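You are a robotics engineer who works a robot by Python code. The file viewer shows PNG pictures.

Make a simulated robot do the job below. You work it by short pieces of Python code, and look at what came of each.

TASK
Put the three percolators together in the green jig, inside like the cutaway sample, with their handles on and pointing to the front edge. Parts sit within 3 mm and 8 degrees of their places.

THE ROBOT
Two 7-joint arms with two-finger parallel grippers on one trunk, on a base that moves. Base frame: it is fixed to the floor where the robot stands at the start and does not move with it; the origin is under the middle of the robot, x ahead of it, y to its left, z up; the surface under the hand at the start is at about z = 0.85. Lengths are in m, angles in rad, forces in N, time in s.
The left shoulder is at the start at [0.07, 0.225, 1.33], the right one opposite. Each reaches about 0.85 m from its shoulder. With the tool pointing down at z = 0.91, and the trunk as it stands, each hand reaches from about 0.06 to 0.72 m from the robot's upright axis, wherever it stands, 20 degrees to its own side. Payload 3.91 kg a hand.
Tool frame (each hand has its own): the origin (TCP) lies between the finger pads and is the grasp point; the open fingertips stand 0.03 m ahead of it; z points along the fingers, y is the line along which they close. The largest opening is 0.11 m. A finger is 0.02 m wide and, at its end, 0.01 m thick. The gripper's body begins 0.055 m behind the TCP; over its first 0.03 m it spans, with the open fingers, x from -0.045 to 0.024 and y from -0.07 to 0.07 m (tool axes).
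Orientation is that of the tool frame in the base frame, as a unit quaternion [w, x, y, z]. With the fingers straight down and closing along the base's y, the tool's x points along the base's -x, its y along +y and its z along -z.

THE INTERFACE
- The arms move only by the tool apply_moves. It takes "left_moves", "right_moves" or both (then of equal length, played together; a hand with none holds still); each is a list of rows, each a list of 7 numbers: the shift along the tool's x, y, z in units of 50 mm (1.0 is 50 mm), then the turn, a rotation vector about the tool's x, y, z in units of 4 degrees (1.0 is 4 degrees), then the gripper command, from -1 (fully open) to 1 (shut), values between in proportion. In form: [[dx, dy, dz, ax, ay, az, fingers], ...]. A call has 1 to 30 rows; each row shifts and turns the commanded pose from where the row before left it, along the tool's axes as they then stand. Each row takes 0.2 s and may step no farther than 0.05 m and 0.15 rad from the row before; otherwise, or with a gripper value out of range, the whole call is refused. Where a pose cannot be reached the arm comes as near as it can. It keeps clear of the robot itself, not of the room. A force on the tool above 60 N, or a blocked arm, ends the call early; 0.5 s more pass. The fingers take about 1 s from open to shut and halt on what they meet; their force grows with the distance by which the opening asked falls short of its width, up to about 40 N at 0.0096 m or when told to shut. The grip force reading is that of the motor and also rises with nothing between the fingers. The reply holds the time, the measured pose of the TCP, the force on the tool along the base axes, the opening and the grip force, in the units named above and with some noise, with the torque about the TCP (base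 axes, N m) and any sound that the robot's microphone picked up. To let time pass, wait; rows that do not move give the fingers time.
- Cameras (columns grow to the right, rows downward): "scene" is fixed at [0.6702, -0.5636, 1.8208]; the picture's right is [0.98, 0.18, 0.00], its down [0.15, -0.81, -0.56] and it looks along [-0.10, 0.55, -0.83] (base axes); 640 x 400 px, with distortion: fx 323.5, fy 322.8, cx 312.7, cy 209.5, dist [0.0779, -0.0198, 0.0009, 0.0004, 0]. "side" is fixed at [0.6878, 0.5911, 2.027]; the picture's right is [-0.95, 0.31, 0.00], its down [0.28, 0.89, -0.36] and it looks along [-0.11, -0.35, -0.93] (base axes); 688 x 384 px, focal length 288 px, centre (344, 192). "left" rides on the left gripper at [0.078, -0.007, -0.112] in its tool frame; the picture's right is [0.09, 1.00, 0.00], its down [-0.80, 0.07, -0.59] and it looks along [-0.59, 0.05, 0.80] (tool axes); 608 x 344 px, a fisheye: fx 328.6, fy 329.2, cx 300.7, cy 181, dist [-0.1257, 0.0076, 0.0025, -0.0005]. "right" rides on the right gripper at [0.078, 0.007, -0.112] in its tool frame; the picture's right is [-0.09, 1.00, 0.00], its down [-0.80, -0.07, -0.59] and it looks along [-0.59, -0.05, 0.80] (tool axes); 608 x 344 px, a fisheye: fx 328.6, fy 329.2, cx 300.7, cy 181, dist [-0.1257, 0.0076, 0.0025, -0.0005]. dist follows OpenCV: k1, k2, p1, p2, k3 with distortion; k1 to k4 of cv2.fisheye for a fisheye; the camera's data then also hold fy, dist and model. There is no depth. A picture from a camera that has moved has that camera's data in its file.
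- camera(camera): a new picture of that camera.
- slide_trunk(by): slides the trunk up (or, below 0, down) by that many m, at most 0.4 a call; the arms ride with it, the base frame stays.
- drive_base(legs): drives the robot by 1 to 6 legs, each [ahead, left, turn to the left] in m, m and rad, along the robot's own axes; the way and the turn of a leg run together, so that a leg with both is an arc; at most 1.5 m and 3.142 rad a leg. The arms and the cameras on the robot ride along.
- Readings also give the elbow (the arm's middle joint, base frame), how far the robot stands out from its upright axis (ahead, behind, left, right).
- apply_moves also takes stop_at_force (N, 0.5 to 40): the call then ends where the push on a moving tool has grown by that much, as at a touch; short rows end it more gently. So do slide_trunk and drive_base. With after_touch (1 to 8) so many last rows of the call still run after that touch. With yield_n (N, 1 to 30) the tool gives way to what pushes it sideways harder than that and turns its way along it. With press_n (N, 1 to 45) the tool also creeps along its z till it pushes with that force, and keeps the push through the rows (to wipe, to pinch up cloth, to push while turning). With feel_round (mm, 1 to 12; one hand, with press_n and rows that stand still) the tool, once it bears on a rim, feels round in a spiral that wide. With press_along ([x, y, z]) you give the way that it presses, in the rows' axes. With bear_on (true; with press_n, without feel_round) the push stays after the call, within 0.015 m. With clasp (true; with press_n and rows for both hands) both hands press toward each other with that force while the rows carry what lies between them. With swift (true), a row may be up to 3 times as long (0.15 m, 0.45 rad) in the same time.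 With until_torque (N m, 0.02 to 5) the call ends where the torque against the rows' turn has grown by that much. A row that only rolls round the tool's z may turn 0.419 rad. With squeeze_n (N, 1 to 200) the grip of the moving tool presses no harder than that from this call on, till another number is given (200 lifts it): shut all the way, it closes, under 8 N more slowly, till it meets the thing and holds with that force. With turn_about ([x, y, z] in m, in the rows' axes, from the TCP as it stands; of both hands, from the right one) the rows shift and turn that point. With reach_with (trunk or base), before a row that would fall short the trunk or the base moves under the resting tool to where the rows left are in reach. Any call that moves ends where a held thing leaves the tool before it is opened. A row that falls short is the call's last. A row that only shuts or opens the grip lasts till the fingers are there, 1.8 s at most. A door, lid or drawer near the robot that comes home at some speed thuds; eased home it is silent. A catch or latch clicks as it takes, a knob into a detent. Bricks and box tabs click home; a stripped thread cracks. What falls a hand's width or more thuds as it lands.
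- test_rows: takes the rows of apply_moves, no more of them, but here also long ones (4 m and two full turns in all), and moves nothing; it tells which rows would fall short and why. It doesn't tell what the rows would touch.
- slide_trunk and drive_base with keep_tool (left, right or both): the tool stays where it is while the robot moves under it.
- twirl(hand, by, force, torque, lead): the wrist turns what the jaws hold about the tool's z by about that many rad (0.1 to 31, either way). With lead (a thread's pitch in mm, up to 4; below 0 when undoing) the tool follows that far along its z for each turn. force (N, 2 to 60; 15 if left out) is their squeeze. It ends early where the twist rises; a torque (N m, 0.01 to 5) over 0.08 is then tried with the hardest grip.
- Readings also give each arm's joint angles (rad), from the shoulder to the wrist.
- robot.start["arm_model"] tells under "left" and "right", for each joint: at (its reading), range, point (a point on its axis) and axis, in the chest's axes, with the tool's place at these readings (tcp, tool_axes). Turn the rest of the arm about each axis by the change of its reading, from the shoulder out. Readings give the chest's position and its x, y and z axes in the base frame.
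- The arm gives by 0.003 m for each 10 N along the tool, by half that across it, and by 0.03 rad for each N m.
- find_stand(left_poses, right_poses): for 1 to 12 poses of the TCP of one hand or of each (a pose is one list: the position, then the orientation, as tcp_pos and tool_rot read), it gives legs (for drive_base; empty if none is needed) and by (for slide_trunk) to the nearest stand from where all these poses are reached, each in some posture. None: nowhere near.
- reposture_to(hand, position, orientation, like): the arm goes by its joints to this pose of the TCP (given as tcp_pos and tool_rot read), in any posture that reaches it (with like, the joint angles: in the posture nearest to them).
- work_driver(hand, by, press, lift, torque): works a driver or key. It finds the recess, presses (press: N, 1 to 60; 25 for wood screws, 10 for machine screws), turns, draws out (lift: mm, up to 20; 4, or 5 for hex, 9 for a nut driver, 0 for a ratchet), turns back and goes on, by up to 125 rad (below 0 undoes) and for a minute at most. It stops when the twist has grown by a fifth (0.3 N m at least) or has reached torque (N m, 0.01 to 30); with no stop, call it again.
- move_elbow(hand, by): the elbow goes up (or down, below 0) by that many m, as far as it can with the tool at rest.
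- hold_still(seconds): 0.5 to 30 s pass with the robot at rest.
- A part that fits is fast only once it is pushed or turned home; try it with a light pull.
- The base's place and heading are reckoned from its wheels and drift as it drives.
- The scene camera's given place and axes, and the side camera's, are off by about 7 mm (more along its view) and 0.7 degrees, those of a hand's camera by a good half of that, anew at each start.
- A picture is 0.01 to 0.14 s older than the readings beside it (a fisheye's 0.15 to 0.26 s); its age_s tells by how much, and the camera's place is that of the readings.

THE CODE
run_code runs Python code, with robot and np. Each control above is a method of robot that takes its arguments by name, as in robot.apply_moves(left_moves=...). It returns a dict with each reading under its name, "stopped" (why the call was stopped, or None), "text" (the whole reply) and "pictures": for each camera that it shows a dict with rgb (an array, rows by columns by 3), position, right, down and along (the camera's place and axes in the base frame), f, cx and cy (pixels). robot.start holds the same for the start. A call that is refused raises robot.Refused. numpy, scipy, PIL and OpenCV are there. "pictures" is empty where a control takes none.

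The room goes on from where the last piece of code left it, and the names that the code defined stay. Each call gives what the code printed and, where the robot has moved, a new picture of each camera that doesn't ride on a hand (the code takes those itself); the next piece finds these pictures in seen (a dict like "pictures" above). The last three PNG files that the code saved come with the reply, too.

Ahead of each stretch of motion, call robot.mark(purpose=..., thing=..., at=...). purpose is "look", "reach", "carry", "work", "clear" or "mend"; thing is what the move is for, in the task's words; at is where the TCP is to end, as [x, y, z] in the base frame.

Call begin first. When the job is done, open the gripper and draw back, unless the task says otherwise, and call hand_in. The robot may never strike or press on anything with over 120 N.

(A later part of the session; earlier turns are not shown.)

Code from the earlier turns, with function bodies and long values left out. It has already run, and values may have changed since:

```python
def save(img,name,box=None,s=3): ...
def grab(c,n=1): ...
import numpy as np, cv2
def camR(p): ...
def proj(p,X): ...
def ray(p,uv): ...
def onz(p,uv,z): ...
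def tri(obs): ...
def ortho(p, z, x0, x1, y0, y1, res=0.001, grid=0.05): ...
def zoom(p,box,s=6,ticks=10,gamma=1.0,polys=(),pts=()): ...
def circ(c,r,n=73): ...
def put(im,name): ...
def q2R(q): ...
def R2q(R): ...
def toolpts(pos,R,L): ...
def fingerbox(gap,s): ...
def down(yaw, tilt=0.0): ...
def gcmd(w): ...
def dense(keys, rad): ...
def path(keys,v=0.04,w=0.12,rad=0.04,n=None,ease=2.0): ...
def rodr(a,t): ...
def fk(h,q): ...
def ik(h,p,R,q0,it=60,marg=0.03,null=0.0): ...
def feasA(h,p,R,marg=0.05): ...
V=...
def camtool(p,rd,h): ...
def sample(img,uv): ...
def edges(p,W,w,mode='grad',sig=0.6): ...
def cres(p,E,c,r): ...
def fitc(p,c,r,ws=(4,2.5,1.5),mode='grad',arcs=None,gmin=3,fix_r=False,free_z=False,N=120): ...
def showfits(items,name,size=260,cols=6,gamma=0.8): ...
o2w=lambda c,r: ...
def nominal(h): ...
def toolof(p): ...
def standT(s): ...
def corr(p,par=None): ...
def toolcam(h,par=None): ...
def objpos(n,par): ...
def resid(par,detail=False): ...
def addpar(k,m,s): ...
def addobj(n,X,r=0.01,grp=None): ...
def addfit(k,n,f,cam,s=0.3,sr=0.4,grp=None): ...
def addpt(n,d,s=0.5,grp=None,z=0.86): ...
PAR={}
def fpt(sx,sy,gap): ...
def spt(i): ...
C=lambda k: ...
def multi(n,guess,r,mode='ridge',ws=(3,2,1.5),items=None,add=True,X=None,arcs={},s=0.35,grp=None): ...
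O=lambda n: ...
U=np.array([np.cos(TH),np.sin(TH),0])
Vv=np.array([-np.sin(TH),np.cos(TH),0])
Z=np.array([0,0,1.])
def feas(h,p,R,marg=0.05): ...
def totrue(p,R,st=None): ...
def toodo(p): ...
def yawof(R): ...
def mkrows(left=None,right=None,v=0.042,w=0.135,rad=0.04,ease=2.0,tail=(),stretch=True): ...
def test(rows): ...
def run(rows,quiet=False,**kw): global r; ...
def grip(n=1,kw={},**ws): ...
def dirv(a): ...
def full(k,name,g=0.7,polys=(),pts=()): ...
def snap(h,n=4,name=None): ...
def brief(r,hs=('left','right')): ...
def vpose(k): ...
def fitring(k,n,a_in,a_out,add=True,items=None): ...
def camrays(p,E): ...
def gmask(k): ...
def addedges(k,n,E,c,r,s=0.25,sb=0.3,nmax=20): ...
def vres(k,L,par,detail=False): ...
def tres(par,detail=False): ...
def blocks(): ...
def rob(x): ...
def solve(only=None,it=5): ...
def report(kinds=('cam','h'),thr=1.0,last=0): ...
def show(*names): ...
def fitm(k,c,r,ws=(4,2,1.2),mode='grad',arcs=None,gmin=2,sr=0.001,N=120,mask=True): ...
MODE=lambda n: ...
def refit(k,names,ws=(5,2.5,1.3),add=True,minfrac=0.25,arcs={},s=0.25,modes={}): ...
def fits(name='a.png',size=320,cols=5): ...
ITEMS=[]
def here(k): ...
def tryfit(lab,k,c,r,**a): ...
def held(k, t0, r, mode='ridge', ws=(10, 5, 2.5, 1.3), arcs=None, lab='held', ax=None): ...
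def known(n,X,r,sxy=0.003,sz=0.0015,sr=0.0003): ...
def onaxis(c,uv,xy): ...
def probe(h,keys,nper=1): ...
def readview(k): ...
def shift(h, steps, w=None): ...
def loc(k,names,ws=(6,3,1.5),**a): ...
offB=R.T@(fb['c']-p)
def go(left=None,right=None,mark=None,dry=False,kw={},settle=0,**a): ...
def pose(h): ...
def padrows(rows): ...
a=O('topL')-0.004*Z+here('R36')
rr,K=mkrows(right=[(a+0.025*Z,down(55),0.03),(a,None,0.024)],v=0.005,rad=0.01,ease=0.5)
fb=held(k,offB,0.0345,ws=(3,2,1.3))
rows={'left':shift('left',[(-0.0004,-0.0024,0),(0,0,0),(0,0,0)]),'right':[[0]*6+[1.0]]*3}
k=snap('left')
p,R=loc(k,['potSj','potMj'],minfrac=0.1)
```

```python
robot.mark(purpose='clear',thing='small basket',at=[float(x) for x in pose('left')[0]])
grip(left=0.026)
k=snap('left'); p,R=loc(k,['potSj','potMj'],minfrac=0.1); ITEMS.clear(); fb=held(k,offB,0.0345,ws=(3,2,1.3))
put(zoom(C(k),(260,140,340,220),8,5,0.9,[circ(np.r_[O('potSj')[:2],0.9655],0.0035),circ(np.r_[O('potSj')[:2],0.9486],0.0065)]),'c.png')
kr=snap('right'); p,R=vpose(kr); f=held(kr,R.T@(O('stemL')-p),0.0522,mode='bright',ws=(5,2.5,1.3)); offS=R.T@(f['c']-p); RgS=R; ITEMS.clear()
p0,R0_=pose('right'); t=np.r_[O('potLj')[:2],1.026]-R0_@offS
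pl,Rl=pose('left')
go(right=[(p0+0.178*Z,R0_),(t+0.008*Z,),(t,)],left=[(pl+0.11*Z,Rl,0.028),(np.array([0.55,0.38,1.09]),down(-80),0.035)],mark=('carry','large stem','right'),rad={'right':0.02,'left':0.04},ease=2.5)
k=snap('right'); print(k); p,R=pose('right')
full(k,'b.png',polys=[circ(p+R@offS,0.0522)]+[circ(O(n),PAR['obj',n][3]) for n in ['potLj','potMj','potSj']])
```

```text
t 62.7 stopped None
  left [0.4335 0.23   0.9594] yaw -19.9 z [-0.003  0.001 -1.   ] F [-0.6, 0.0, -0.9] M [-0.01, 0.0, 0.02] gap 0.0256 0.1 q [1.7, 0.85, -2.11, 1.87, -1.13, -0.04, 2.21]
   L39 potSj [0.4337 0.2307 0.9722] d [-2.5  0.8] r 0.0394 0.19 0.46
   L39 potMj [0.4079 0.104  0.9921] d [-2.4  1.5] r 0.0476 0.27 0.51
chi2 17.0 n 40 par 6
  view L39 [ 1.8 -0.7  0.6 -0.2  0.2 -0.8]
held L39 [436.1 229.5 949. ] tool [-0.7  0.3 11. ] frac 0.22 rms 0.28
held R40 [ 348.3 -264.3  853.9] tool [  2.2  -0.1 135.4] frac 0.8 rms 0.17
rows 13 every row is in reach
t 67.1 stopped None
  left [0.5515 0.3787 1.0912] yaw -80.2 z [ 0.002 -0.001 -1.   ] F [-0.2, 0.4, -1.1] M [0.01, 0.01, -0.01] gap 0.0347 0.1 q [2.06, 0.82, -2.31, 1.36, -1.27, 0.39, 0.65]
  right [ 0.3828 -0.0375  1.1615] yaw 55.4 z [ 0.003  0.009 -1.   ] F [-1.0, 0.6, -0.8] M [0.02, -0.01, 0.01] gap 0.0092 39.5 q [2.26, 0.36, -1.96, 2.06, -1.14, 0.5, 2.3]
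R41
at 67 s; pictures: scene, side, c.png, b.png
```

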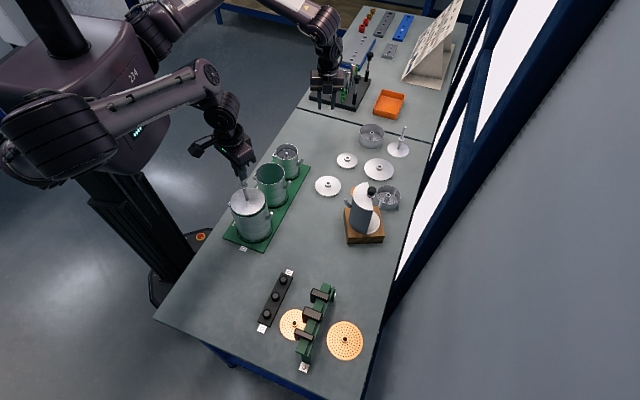

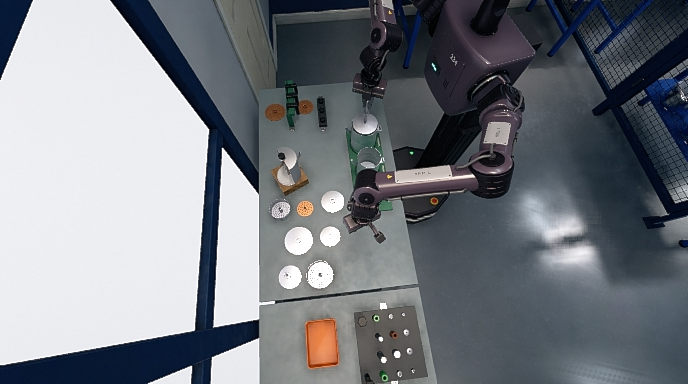

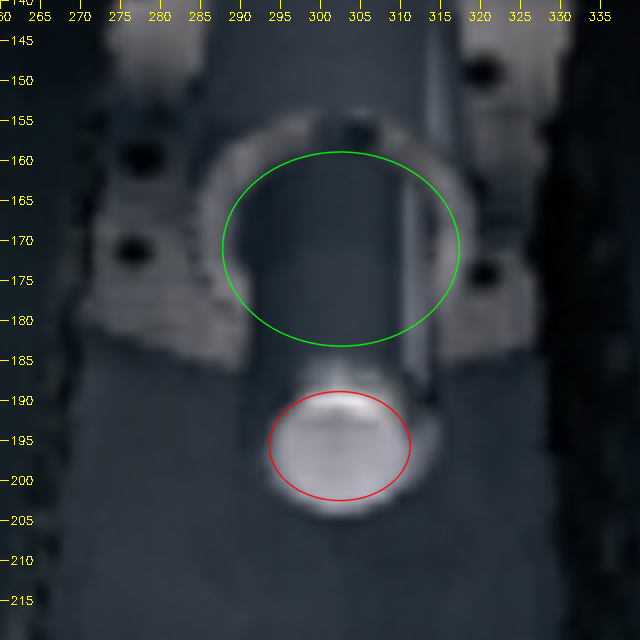

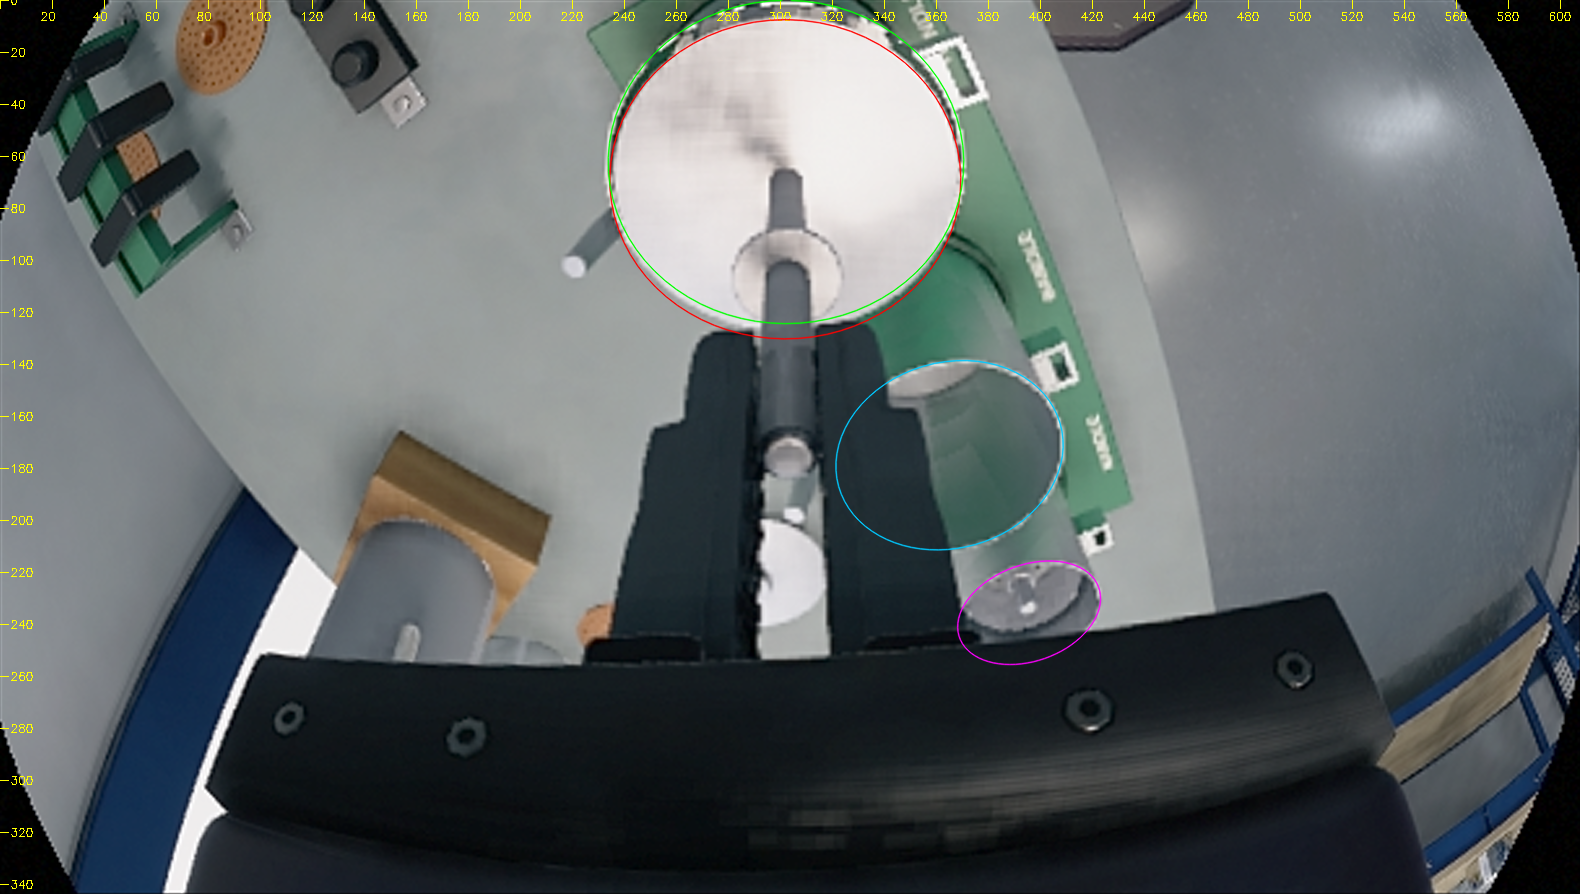

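```python
loc('R41',['potMj','sprM','potLj'],ws=(3,2,1.3),arcs=dict(potLj=[(150,225),(250,320)]),minfrac=0.1)
put(np.hstack([zoom(V['R41'],(345,5,395,55),10,5,1.0),zoom(V['R41'],(385,115,435,165),10,5,1.0),zoom(V['R41'],(400,185,450,235),10,5,1.0)]),'b.png')
put(zoom(V['R41'],(0,0,120,125),9,10,0.55),'c.png')
f=held('R41',offS,0.0522,mode='bright',ws=(3,1.5)); show('potLj'); fits('a.png',400,4)
```

```text
R41 potMj [0.411  0.1029 0.9921] d [0.8 0.4] r 0.0479 0.17 0.41
   R41 sprM [ 0.5829 -0.3254  0.8544] d [0.9 0.1] r 0.0427 0.07 0.64
   R41 potLj [ 0.3815 -0.0386  1.0121] d [0.7 0.7] r 0.0558 0.18 0.32
chi2 7.3 n 60 par 6
  view R41 [-0.4 -0.4 -0.2 -0.1 -0.6  0.1]
held R41 [ 381.   -38.6 1021.5] tool [  2.6   0.2 139.7] frac 0.66 rms 0.21
potLj [ 380.8  -39.3 1012.1   55.6] +- [0.4 0.4 0.7 0.2]
at 67 s; pictures: b.png, c.png, a.png
```

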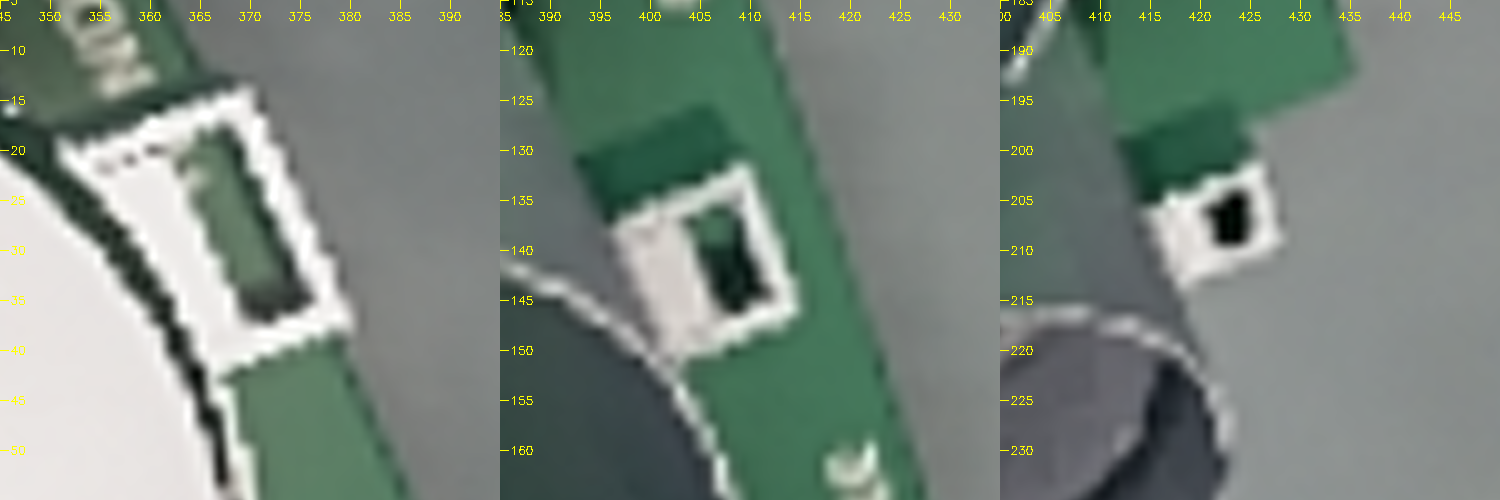

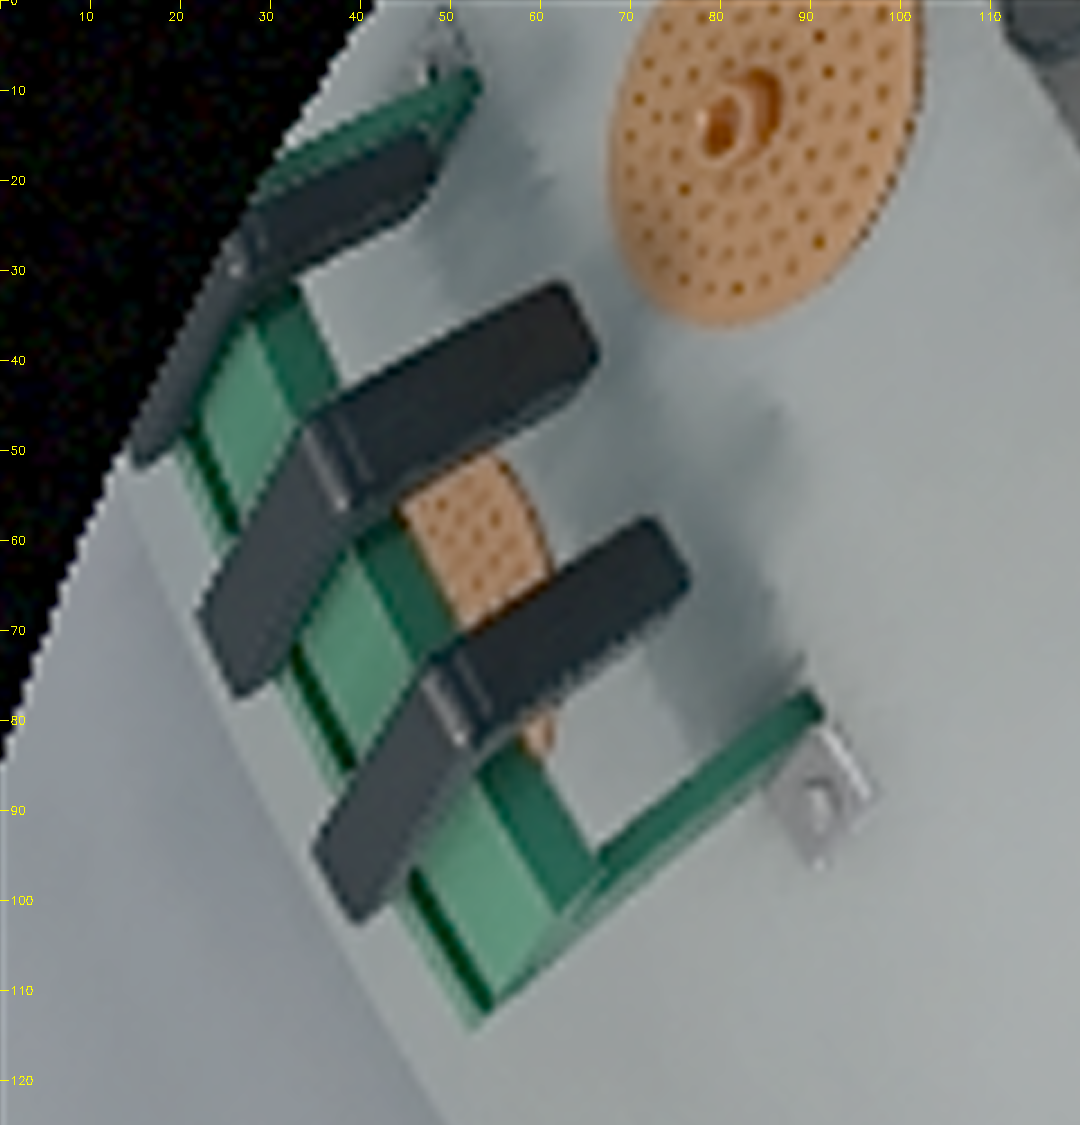

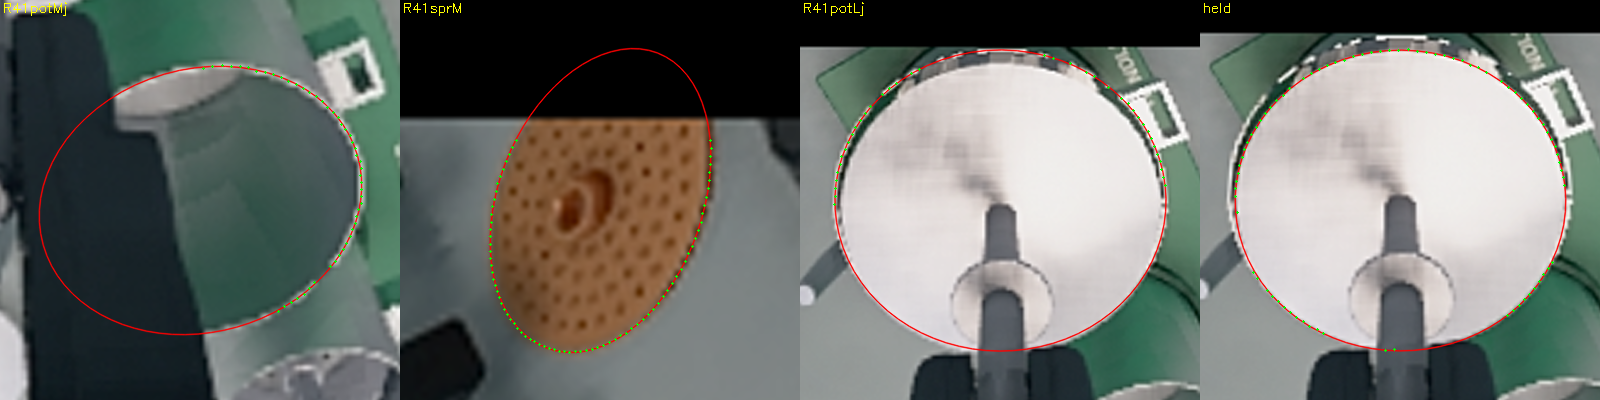

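```python
put(np.hstack([zoom(V[k],(265,50,345,200),7,10,0.9) for k in ('R40','R41')]),'a.png')
known('lugLj',O('potLj')-0.0667*U-0.0345*Z,0.01,sxy=0.01,sz=0.001); addpt('lugLj',dict(R41=(369.3,27.5)),0.5); addpt('lugMj',dict(R41=(407.8,141.2)),0.5); addpt('lugSj',dict(R41=(423,206.7)),0.6)
solve(); show('lugLj','lugMj','lugSj')
for s in 'SML':
    d=O('lug%sj'%s)-O('pot%sj'%s); print(s,np.degrees(np.arctan2(d[1],d[0])),np.hypot(*d[:2]),d[2])
```

```text
chi2 432.0 n 1920 par 398
lugLj [315.4 -23.5 977.6  10. ] +- [0.6 0.7 1.  0.3]
lugMj [352.2 115.2 957.6  10. ] +- [0.5 0.6 0.8 0.3]
lugSj [386.3 240.8 936.9  10. ] +- [  0.3   0.3 200.   50. ]
S 167.7186683678754 0.05099946337927831 -0.035236771158101754
M 167.69106017611438 0.05923029658640426 -0.03451602966366141
L 166.47222606677866 0.06722525716589299 -0.03451554209362662
at 67 s; pictures: a.png
```

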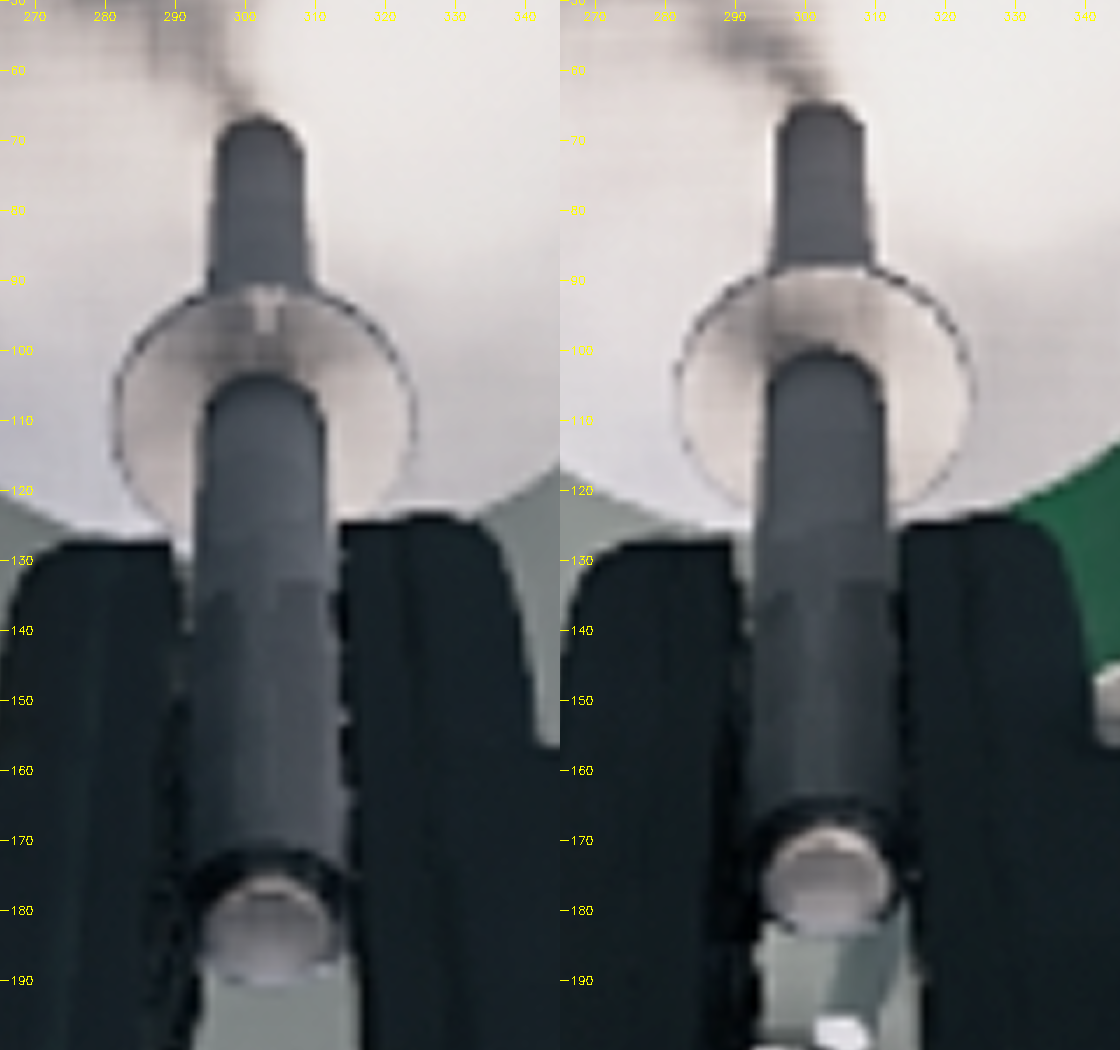

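```python
p,R=vpose('R41'); offS=R.T@(f['c']-p)
p0,R0_=pose('right'); d=np.r_[(O('potLj')-f['c'])[:2],0]
go(right=[(p0+d-0.006*Z,R0_),(p0+d-0.150*Z,)],v=0.025,rad=0.003,ease=2.5,mark=('carry','large stem'))
k=snap('right'); p,R=loc(k,['potLj','potMj'],minfrac=0.1); print('foot',p+R@offS,O('potLj')); ITEMS.clear()
full(k,'b.png',polys=[circ(p+R@offS,0.0522)]+[circ(O(n),PAR['obj',n][3]) for n in ['potLj','potMj','potSj']],pts=[O('lugLj'),O('lugMj')])
```

```text
rows 9 every row is in reach
t 69.2 stopped None
  right [ 0.3821 -0.0394  1.0117] yaw 55.4 z [ 0.004  0.013 -1.   ] F [0.3, 0.0, -1.0] M [0.12, -0.06, 0.01] gap 0.0092 40.0 q [1.95, 0.26, -2.16, 2.0, -0.97, 0.13, 2.28]
   R42 potLj [ 0.3808 -0.0396  1.0121] d [ 0.1 -0.4] r 0.0546 0.16 0.56
   potMj none
chi2 7.4 n 20 par 6
  view R42 [-0.8 -0.5  1.4 -0.   0.2 -0.1]
foot [ 0.38026659 -0.04010374  0.87335647] [ 0.38075538 -0.03917813  1.0121086 ]
at 69 s; pictures: scene, side, b.png
```

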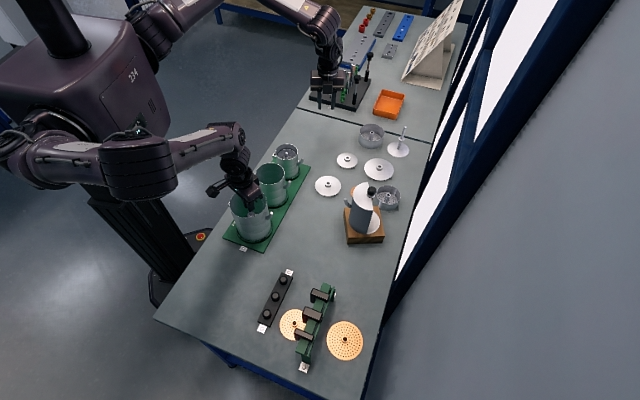

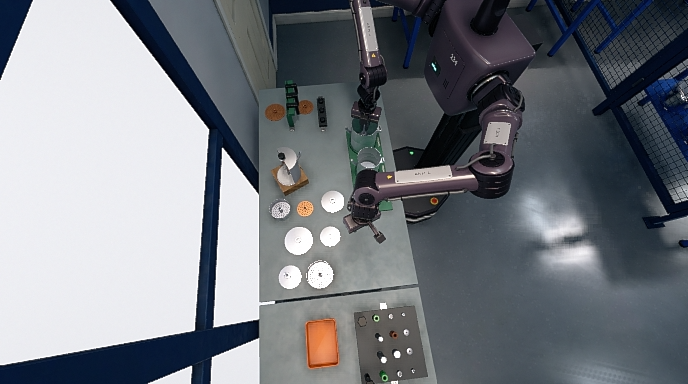

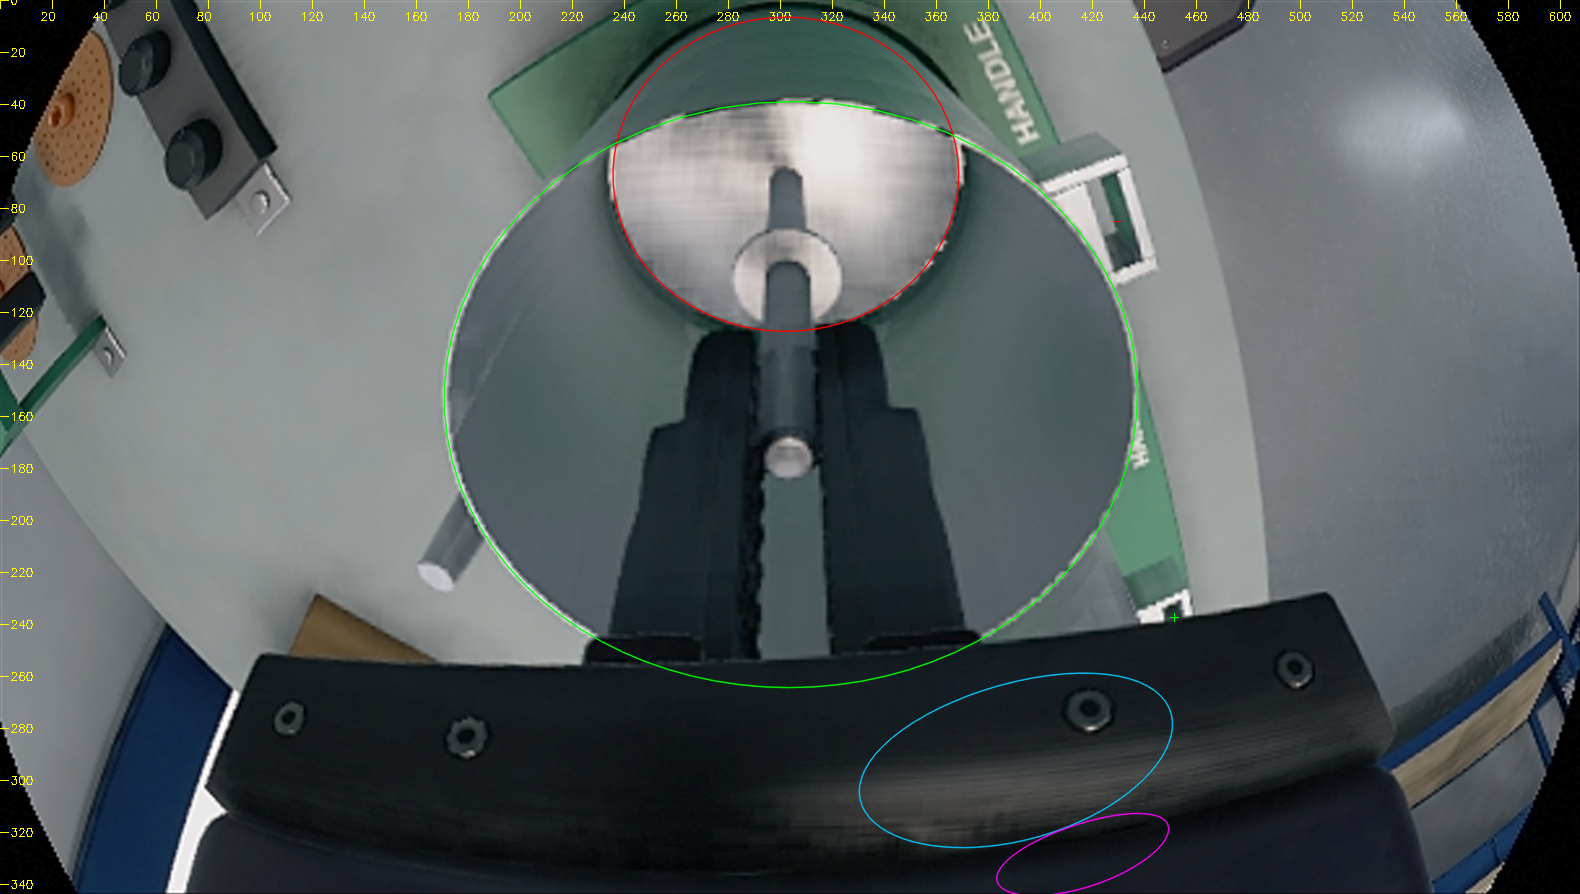

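```python
addpt('lugLj',dict(R42=(431,84)),0.6)
rows={'right':shift('right',[(0.0007,0.0012,-0.002),(0,0,-0.002)]+[(0,0,-0.0015)]*4)}
robot.mark(purpose='carry',thing='large stem',at=[float(x) for x in pose('right')[0]+[0.0007,0.0012,-0.006]])
run(rows,stop_at_force=3)
k=snap('right'); p,R=loc(k,['potLj','sprM'],minfrac=0.1); print('foot',p+R@offS,O('potLj')); ITEMS.clear()
for z in (1.004,1.0055,1.007): print(onz(C(k),(303.5,175.8),z))
put(zoom(C(k),(225,30,385,200),6,10,0.9,[circ(np.r_[O('potLj')[:2],0.866],0.055),circ(np.r_[O('potLj')[:2],1.0055],0.0035)]),'a.png')
```

```text
t 70.7 stopped stopped in row 5 (right hand): the force on the tool changed by as much as was asked; the commanded pose now lies on the row's line, as far along as the tool got
  right [ 0.3835 -0.0382  1.0067] yaw 55.3 z [ 0.003  0.01  -1.   ] F [-0.2, 1.1, -0.9] M [0.02, 0.03, 0.01] gap 0.0092 40.4 q [1.94, 0.25, -2.17, 1.99, -0.97, 0.13, 2.28]
  > stopped in row 5 (right hand): the force on the tool changed by as much as was asked; the commanded pose now lies on the row's line, as far along as the tool got
   R43 potLj [ 0.3816 -0.0382  1.0121] d [0.8 0.9] r 0.0557 0.19 0.57
   R43 sprM [ 0.5812 -0.3242  0.8543] d [-0.9  1.2] r 0.0429 0.11 0.37
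chi2 11.2 n 40 par 6
  view R43 [-0.7 -0.7 -0.1  1.8  1.1 -1.6]
foot [ 0.38178368 -0.03984533  0.86680846] [ 0.38075538 -0.03917813  1.0121086 ]
[ 0.38293323 -0.03828859  1.004     ]
[ 0.38224327 -0.03914312  1.0055    ]
[ 0.38155331 -0.03999765  1.007     ]
at 71 s; pictures: scene, side, a.png
```

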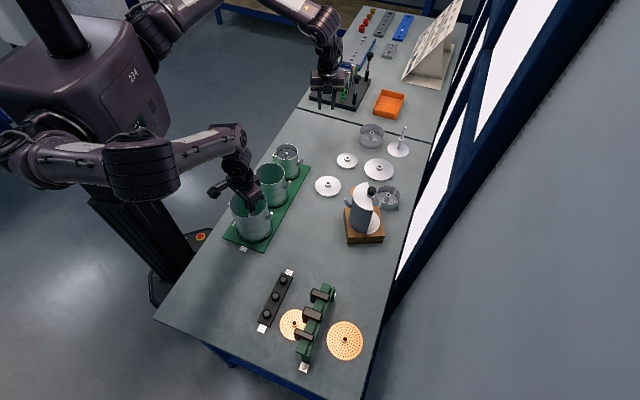

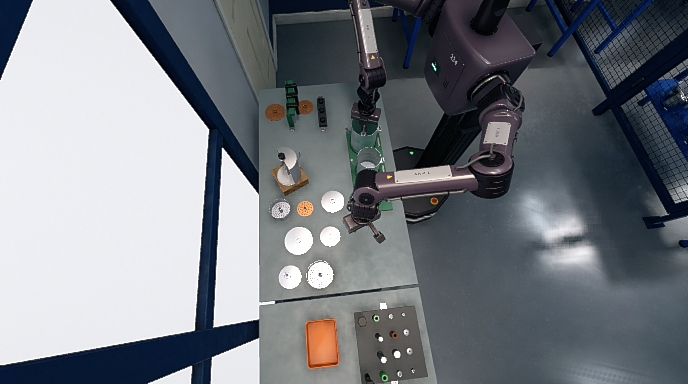

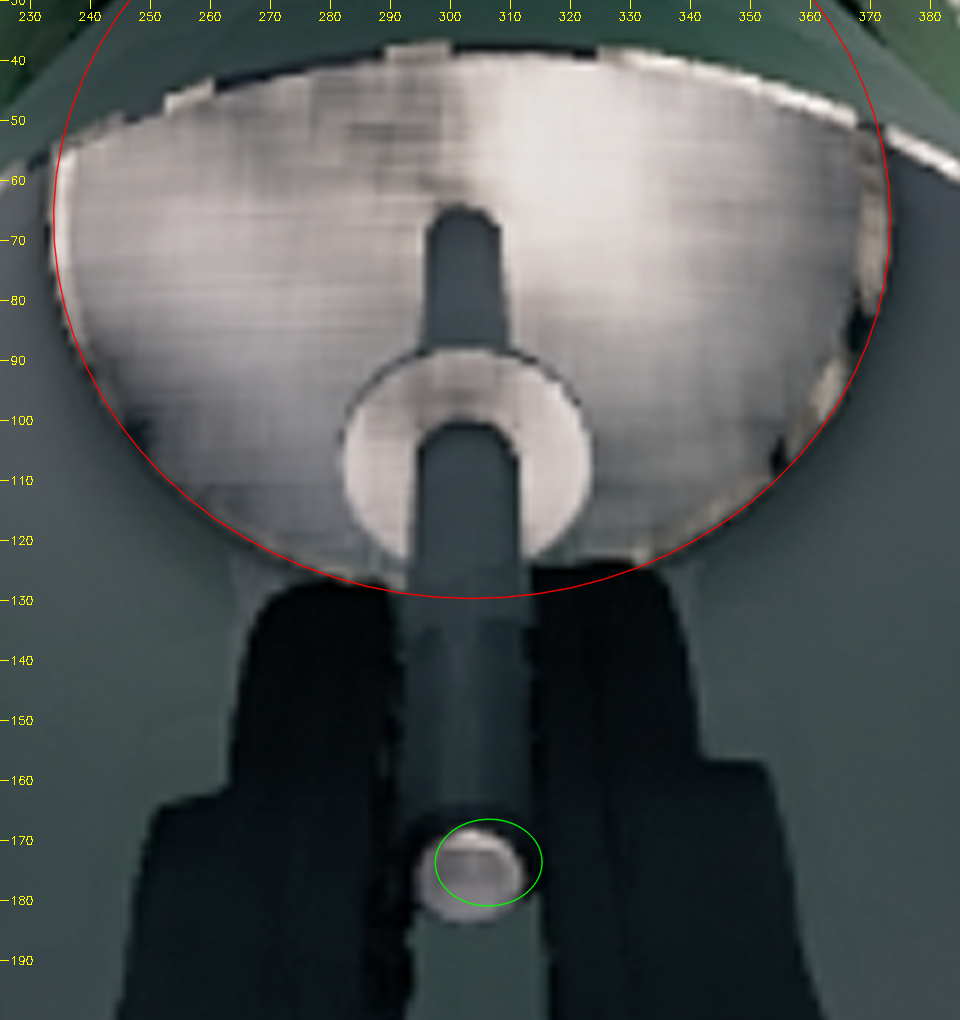

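```python
robot.mark(purpose='clear',thing='large stem',at=[float(x) for x in pose('right')[0]])
grip(right=0.028)
k=snap('right'); p,R=loc(k,['potLj','sprM'],minfrac=0.1); ITEMS.clear()
put(zoom(C(k),(260,90,350,200),6,10,0.9,[circ(np.r_[O('potLj')[:2],1.0055],0.0035)]),'a.png')
H={'Mfar':dict(R0=(278.2,163.2),S1=(327.3,297.2),R41=(37.2,98.5)),'Mnear':dict(R0=(280.7,130.3),S1=(311.8,290.5),R41=(48.5,79.2)),
'Lfar':dict(R0=(235.9,159.3),S1=(320.3,316.6),R41=(24.1,72.9)),'Lnear':dict(R0=(236.5,126.2),S1=(303.6,309.6),R41=(35.7,52)),
'Sfar':dict(R0=(195.7,155.6),S1=(312.2,337.7)),'Snear':dict(R0=(195.2,124),S1=(295,330))}
HP={}
for n,d in H.items():
    X,e=tri([(C(kk),uv) for kk,uv in d.items()]); HP[n]=X; print(n,np.round(X,4),'uv',round(X@U,4),round(X@Vv,4),e)
put(zoom(C('R36'),(20,150,170,265),9,10,0.5,pts=list(HP.values())),'b.png')
put(np.hstack([zoom(C('L35'),(15,245,95,325),9,10,0.5,pts=list(HP.values())),zoom(C('L17'),(0,230,80,310),9,10,0.5,pts=list(HP.values()))]),'c.png')
```

```text
t 71.5 stopped None
  right [ 0.3825 -0.0379  1.0067] yaw 55.3 z [ 0.003  0.008 -1.   ] F [0.0, -0.2, -0.4] M [0.0, 0.0, -0.02] gap 0.0282 0.1 q [1.94, 0.25, -2.17, 1.99, -0.97, 0.13, 2.28]
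   R44 potLj [ 0.3816 -0.0382  1.0121] d [0.8 1. ] r 0.0561 0.2 0.51
   R44 sprM [ 0.5822 -0.3253  0.8543] d [0.1 0.1] r 0.0427 0.13 0.37
chi2 8.5 n 40 par 6
  view R44 [-0.4 -0.5 -0.7  1.2  0.7 -1.1]
Mfar [ 0.666  -0.2709  0.9704] uv 0.707 -0.1307 [array([-0.5, -0.3]), array([ 0.3, -0.3]), array([-0. , -0.2])]
Mnear [ 0.621  -0.2617  0.9709] uv 0.6611 -0.1308 [array([-0.1,  0.8]), array([-0.2, -0. ]), array([ 0.3, -0.2])]
Lfar [ 0.6557 -0.3244  0.97  ] uv 0.7077 -0.1852 [array([-0.5, -0.1]), array([ 0.1, -0.1]), array([0.1, 0.1])]
Lnear [ 0.6097 -0.3148  0.9696] uv 0.6607 -0.1851 [array([-0.4,  0.3]), array([ 0. , -0.1]), array([ 0.3, -0.1])]
Sfar [ 0.6446 -0.3781  0.9691] uv 0.7077 -0.24 [array([-0.3, -0.2]), array([ 0.2, -0.1])]
Snear [ 0.5992 -0.3676  0.9683] uv 0.6611 -0.239 [array([-0.6, -0.5]), array([ 0.3, -0.2])]
at 72 s; pictures: scene, side, a.png, b.png, c.png
```

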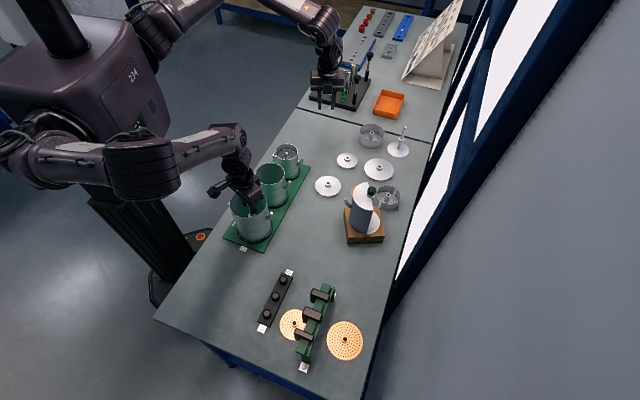

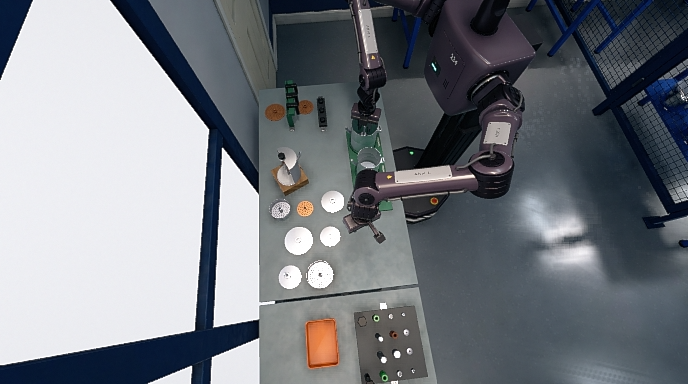

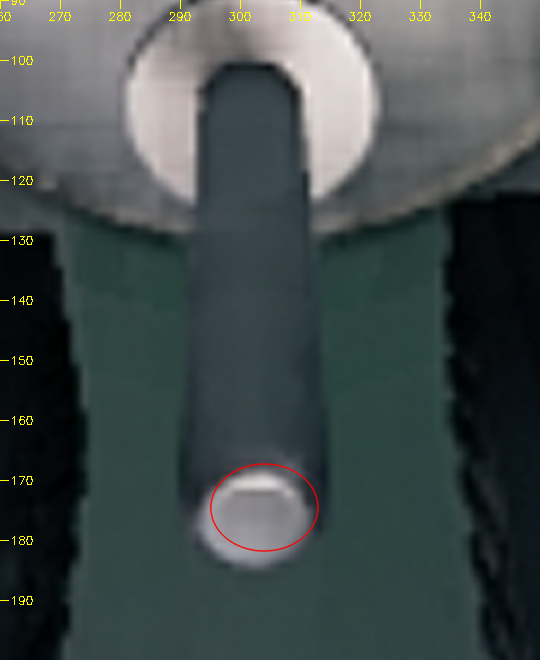

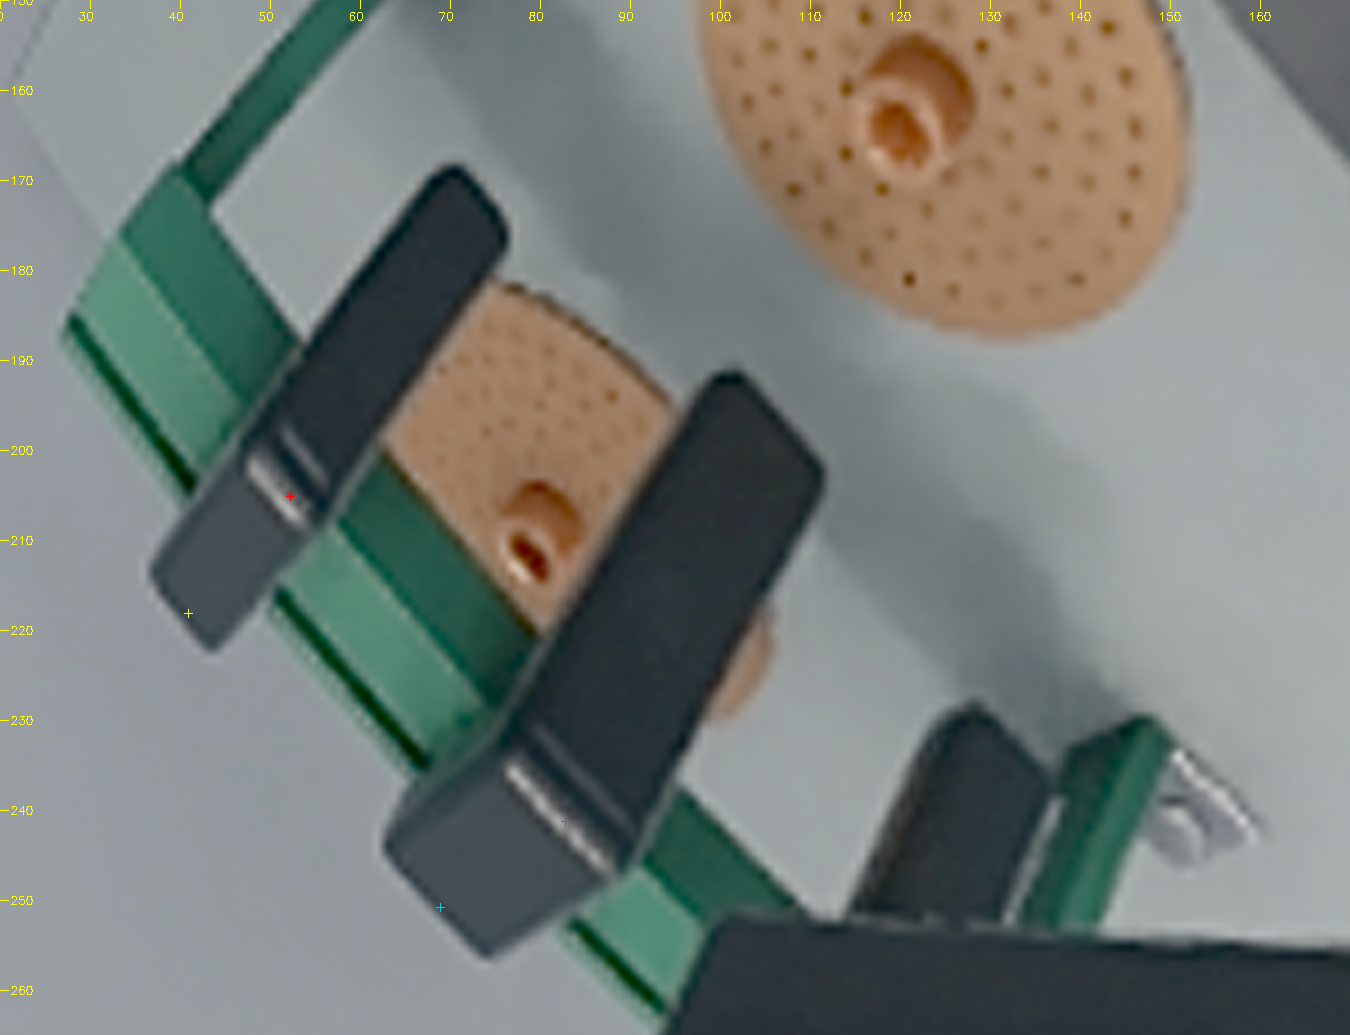

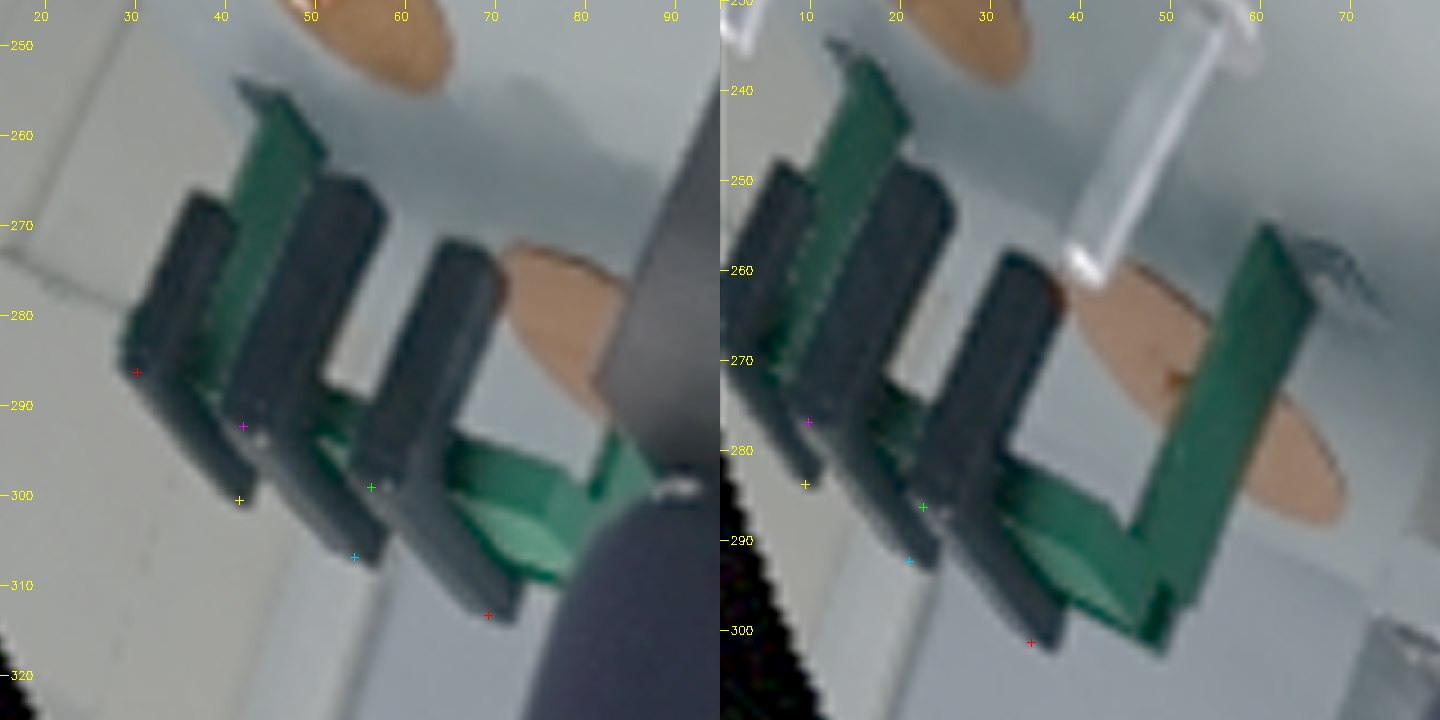

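```python
stL=O('potLj')+[0.001,0.0003,0]
YH=168.34; RH=down(YH)
def uv2w(u,v,z): return u*U+v*Vv+z*Z
p,R=pose('right'); gH=uv2w(0.666,-0.1852,0.968)
tL=O('lugLj')-0.038*U; tL[2]=0.99
print(probe('right',[(p+0.07*Z,),(gH+0.07*Z,RH),(gH,),(gH+0.09*Z,),(tL+0.08*Z,),(tL,)],3)[:300])
go(right=[(p+0.075*Z,R,0.03),(gH+0.09*Z,down(150),0.036),(gH+0.05*Z,RH,0.036)],mark=('reach','large handle'),rad=0.035,ease=2.5)
k=snap('right'); print(k); full(k,'a.png',0.55,polys=[circ(O(n),PAR['obj',n][3]) for n in ['sprM','sprL']],pts=list(HP.values())+[O('knob1'),O('knob2'),O('knob3')])
```

```text
every row is in reach
rows 19 every row is in reach
t 76.3 stopped None
  right [ 0.6151 -0.3155  1.0177] yaw 168.3 z [ 0.003  0.005 -1.   ] F [0.5, 0.1, -0.3] M [-0.03, 0.05, -0.04] gap 0.0364 0.0 q [1.77, 0.54, -2.22, 1.03, -1.16, 0.42, -0.84]
R45
at 76 s; pictures: scene, side, a.png
```

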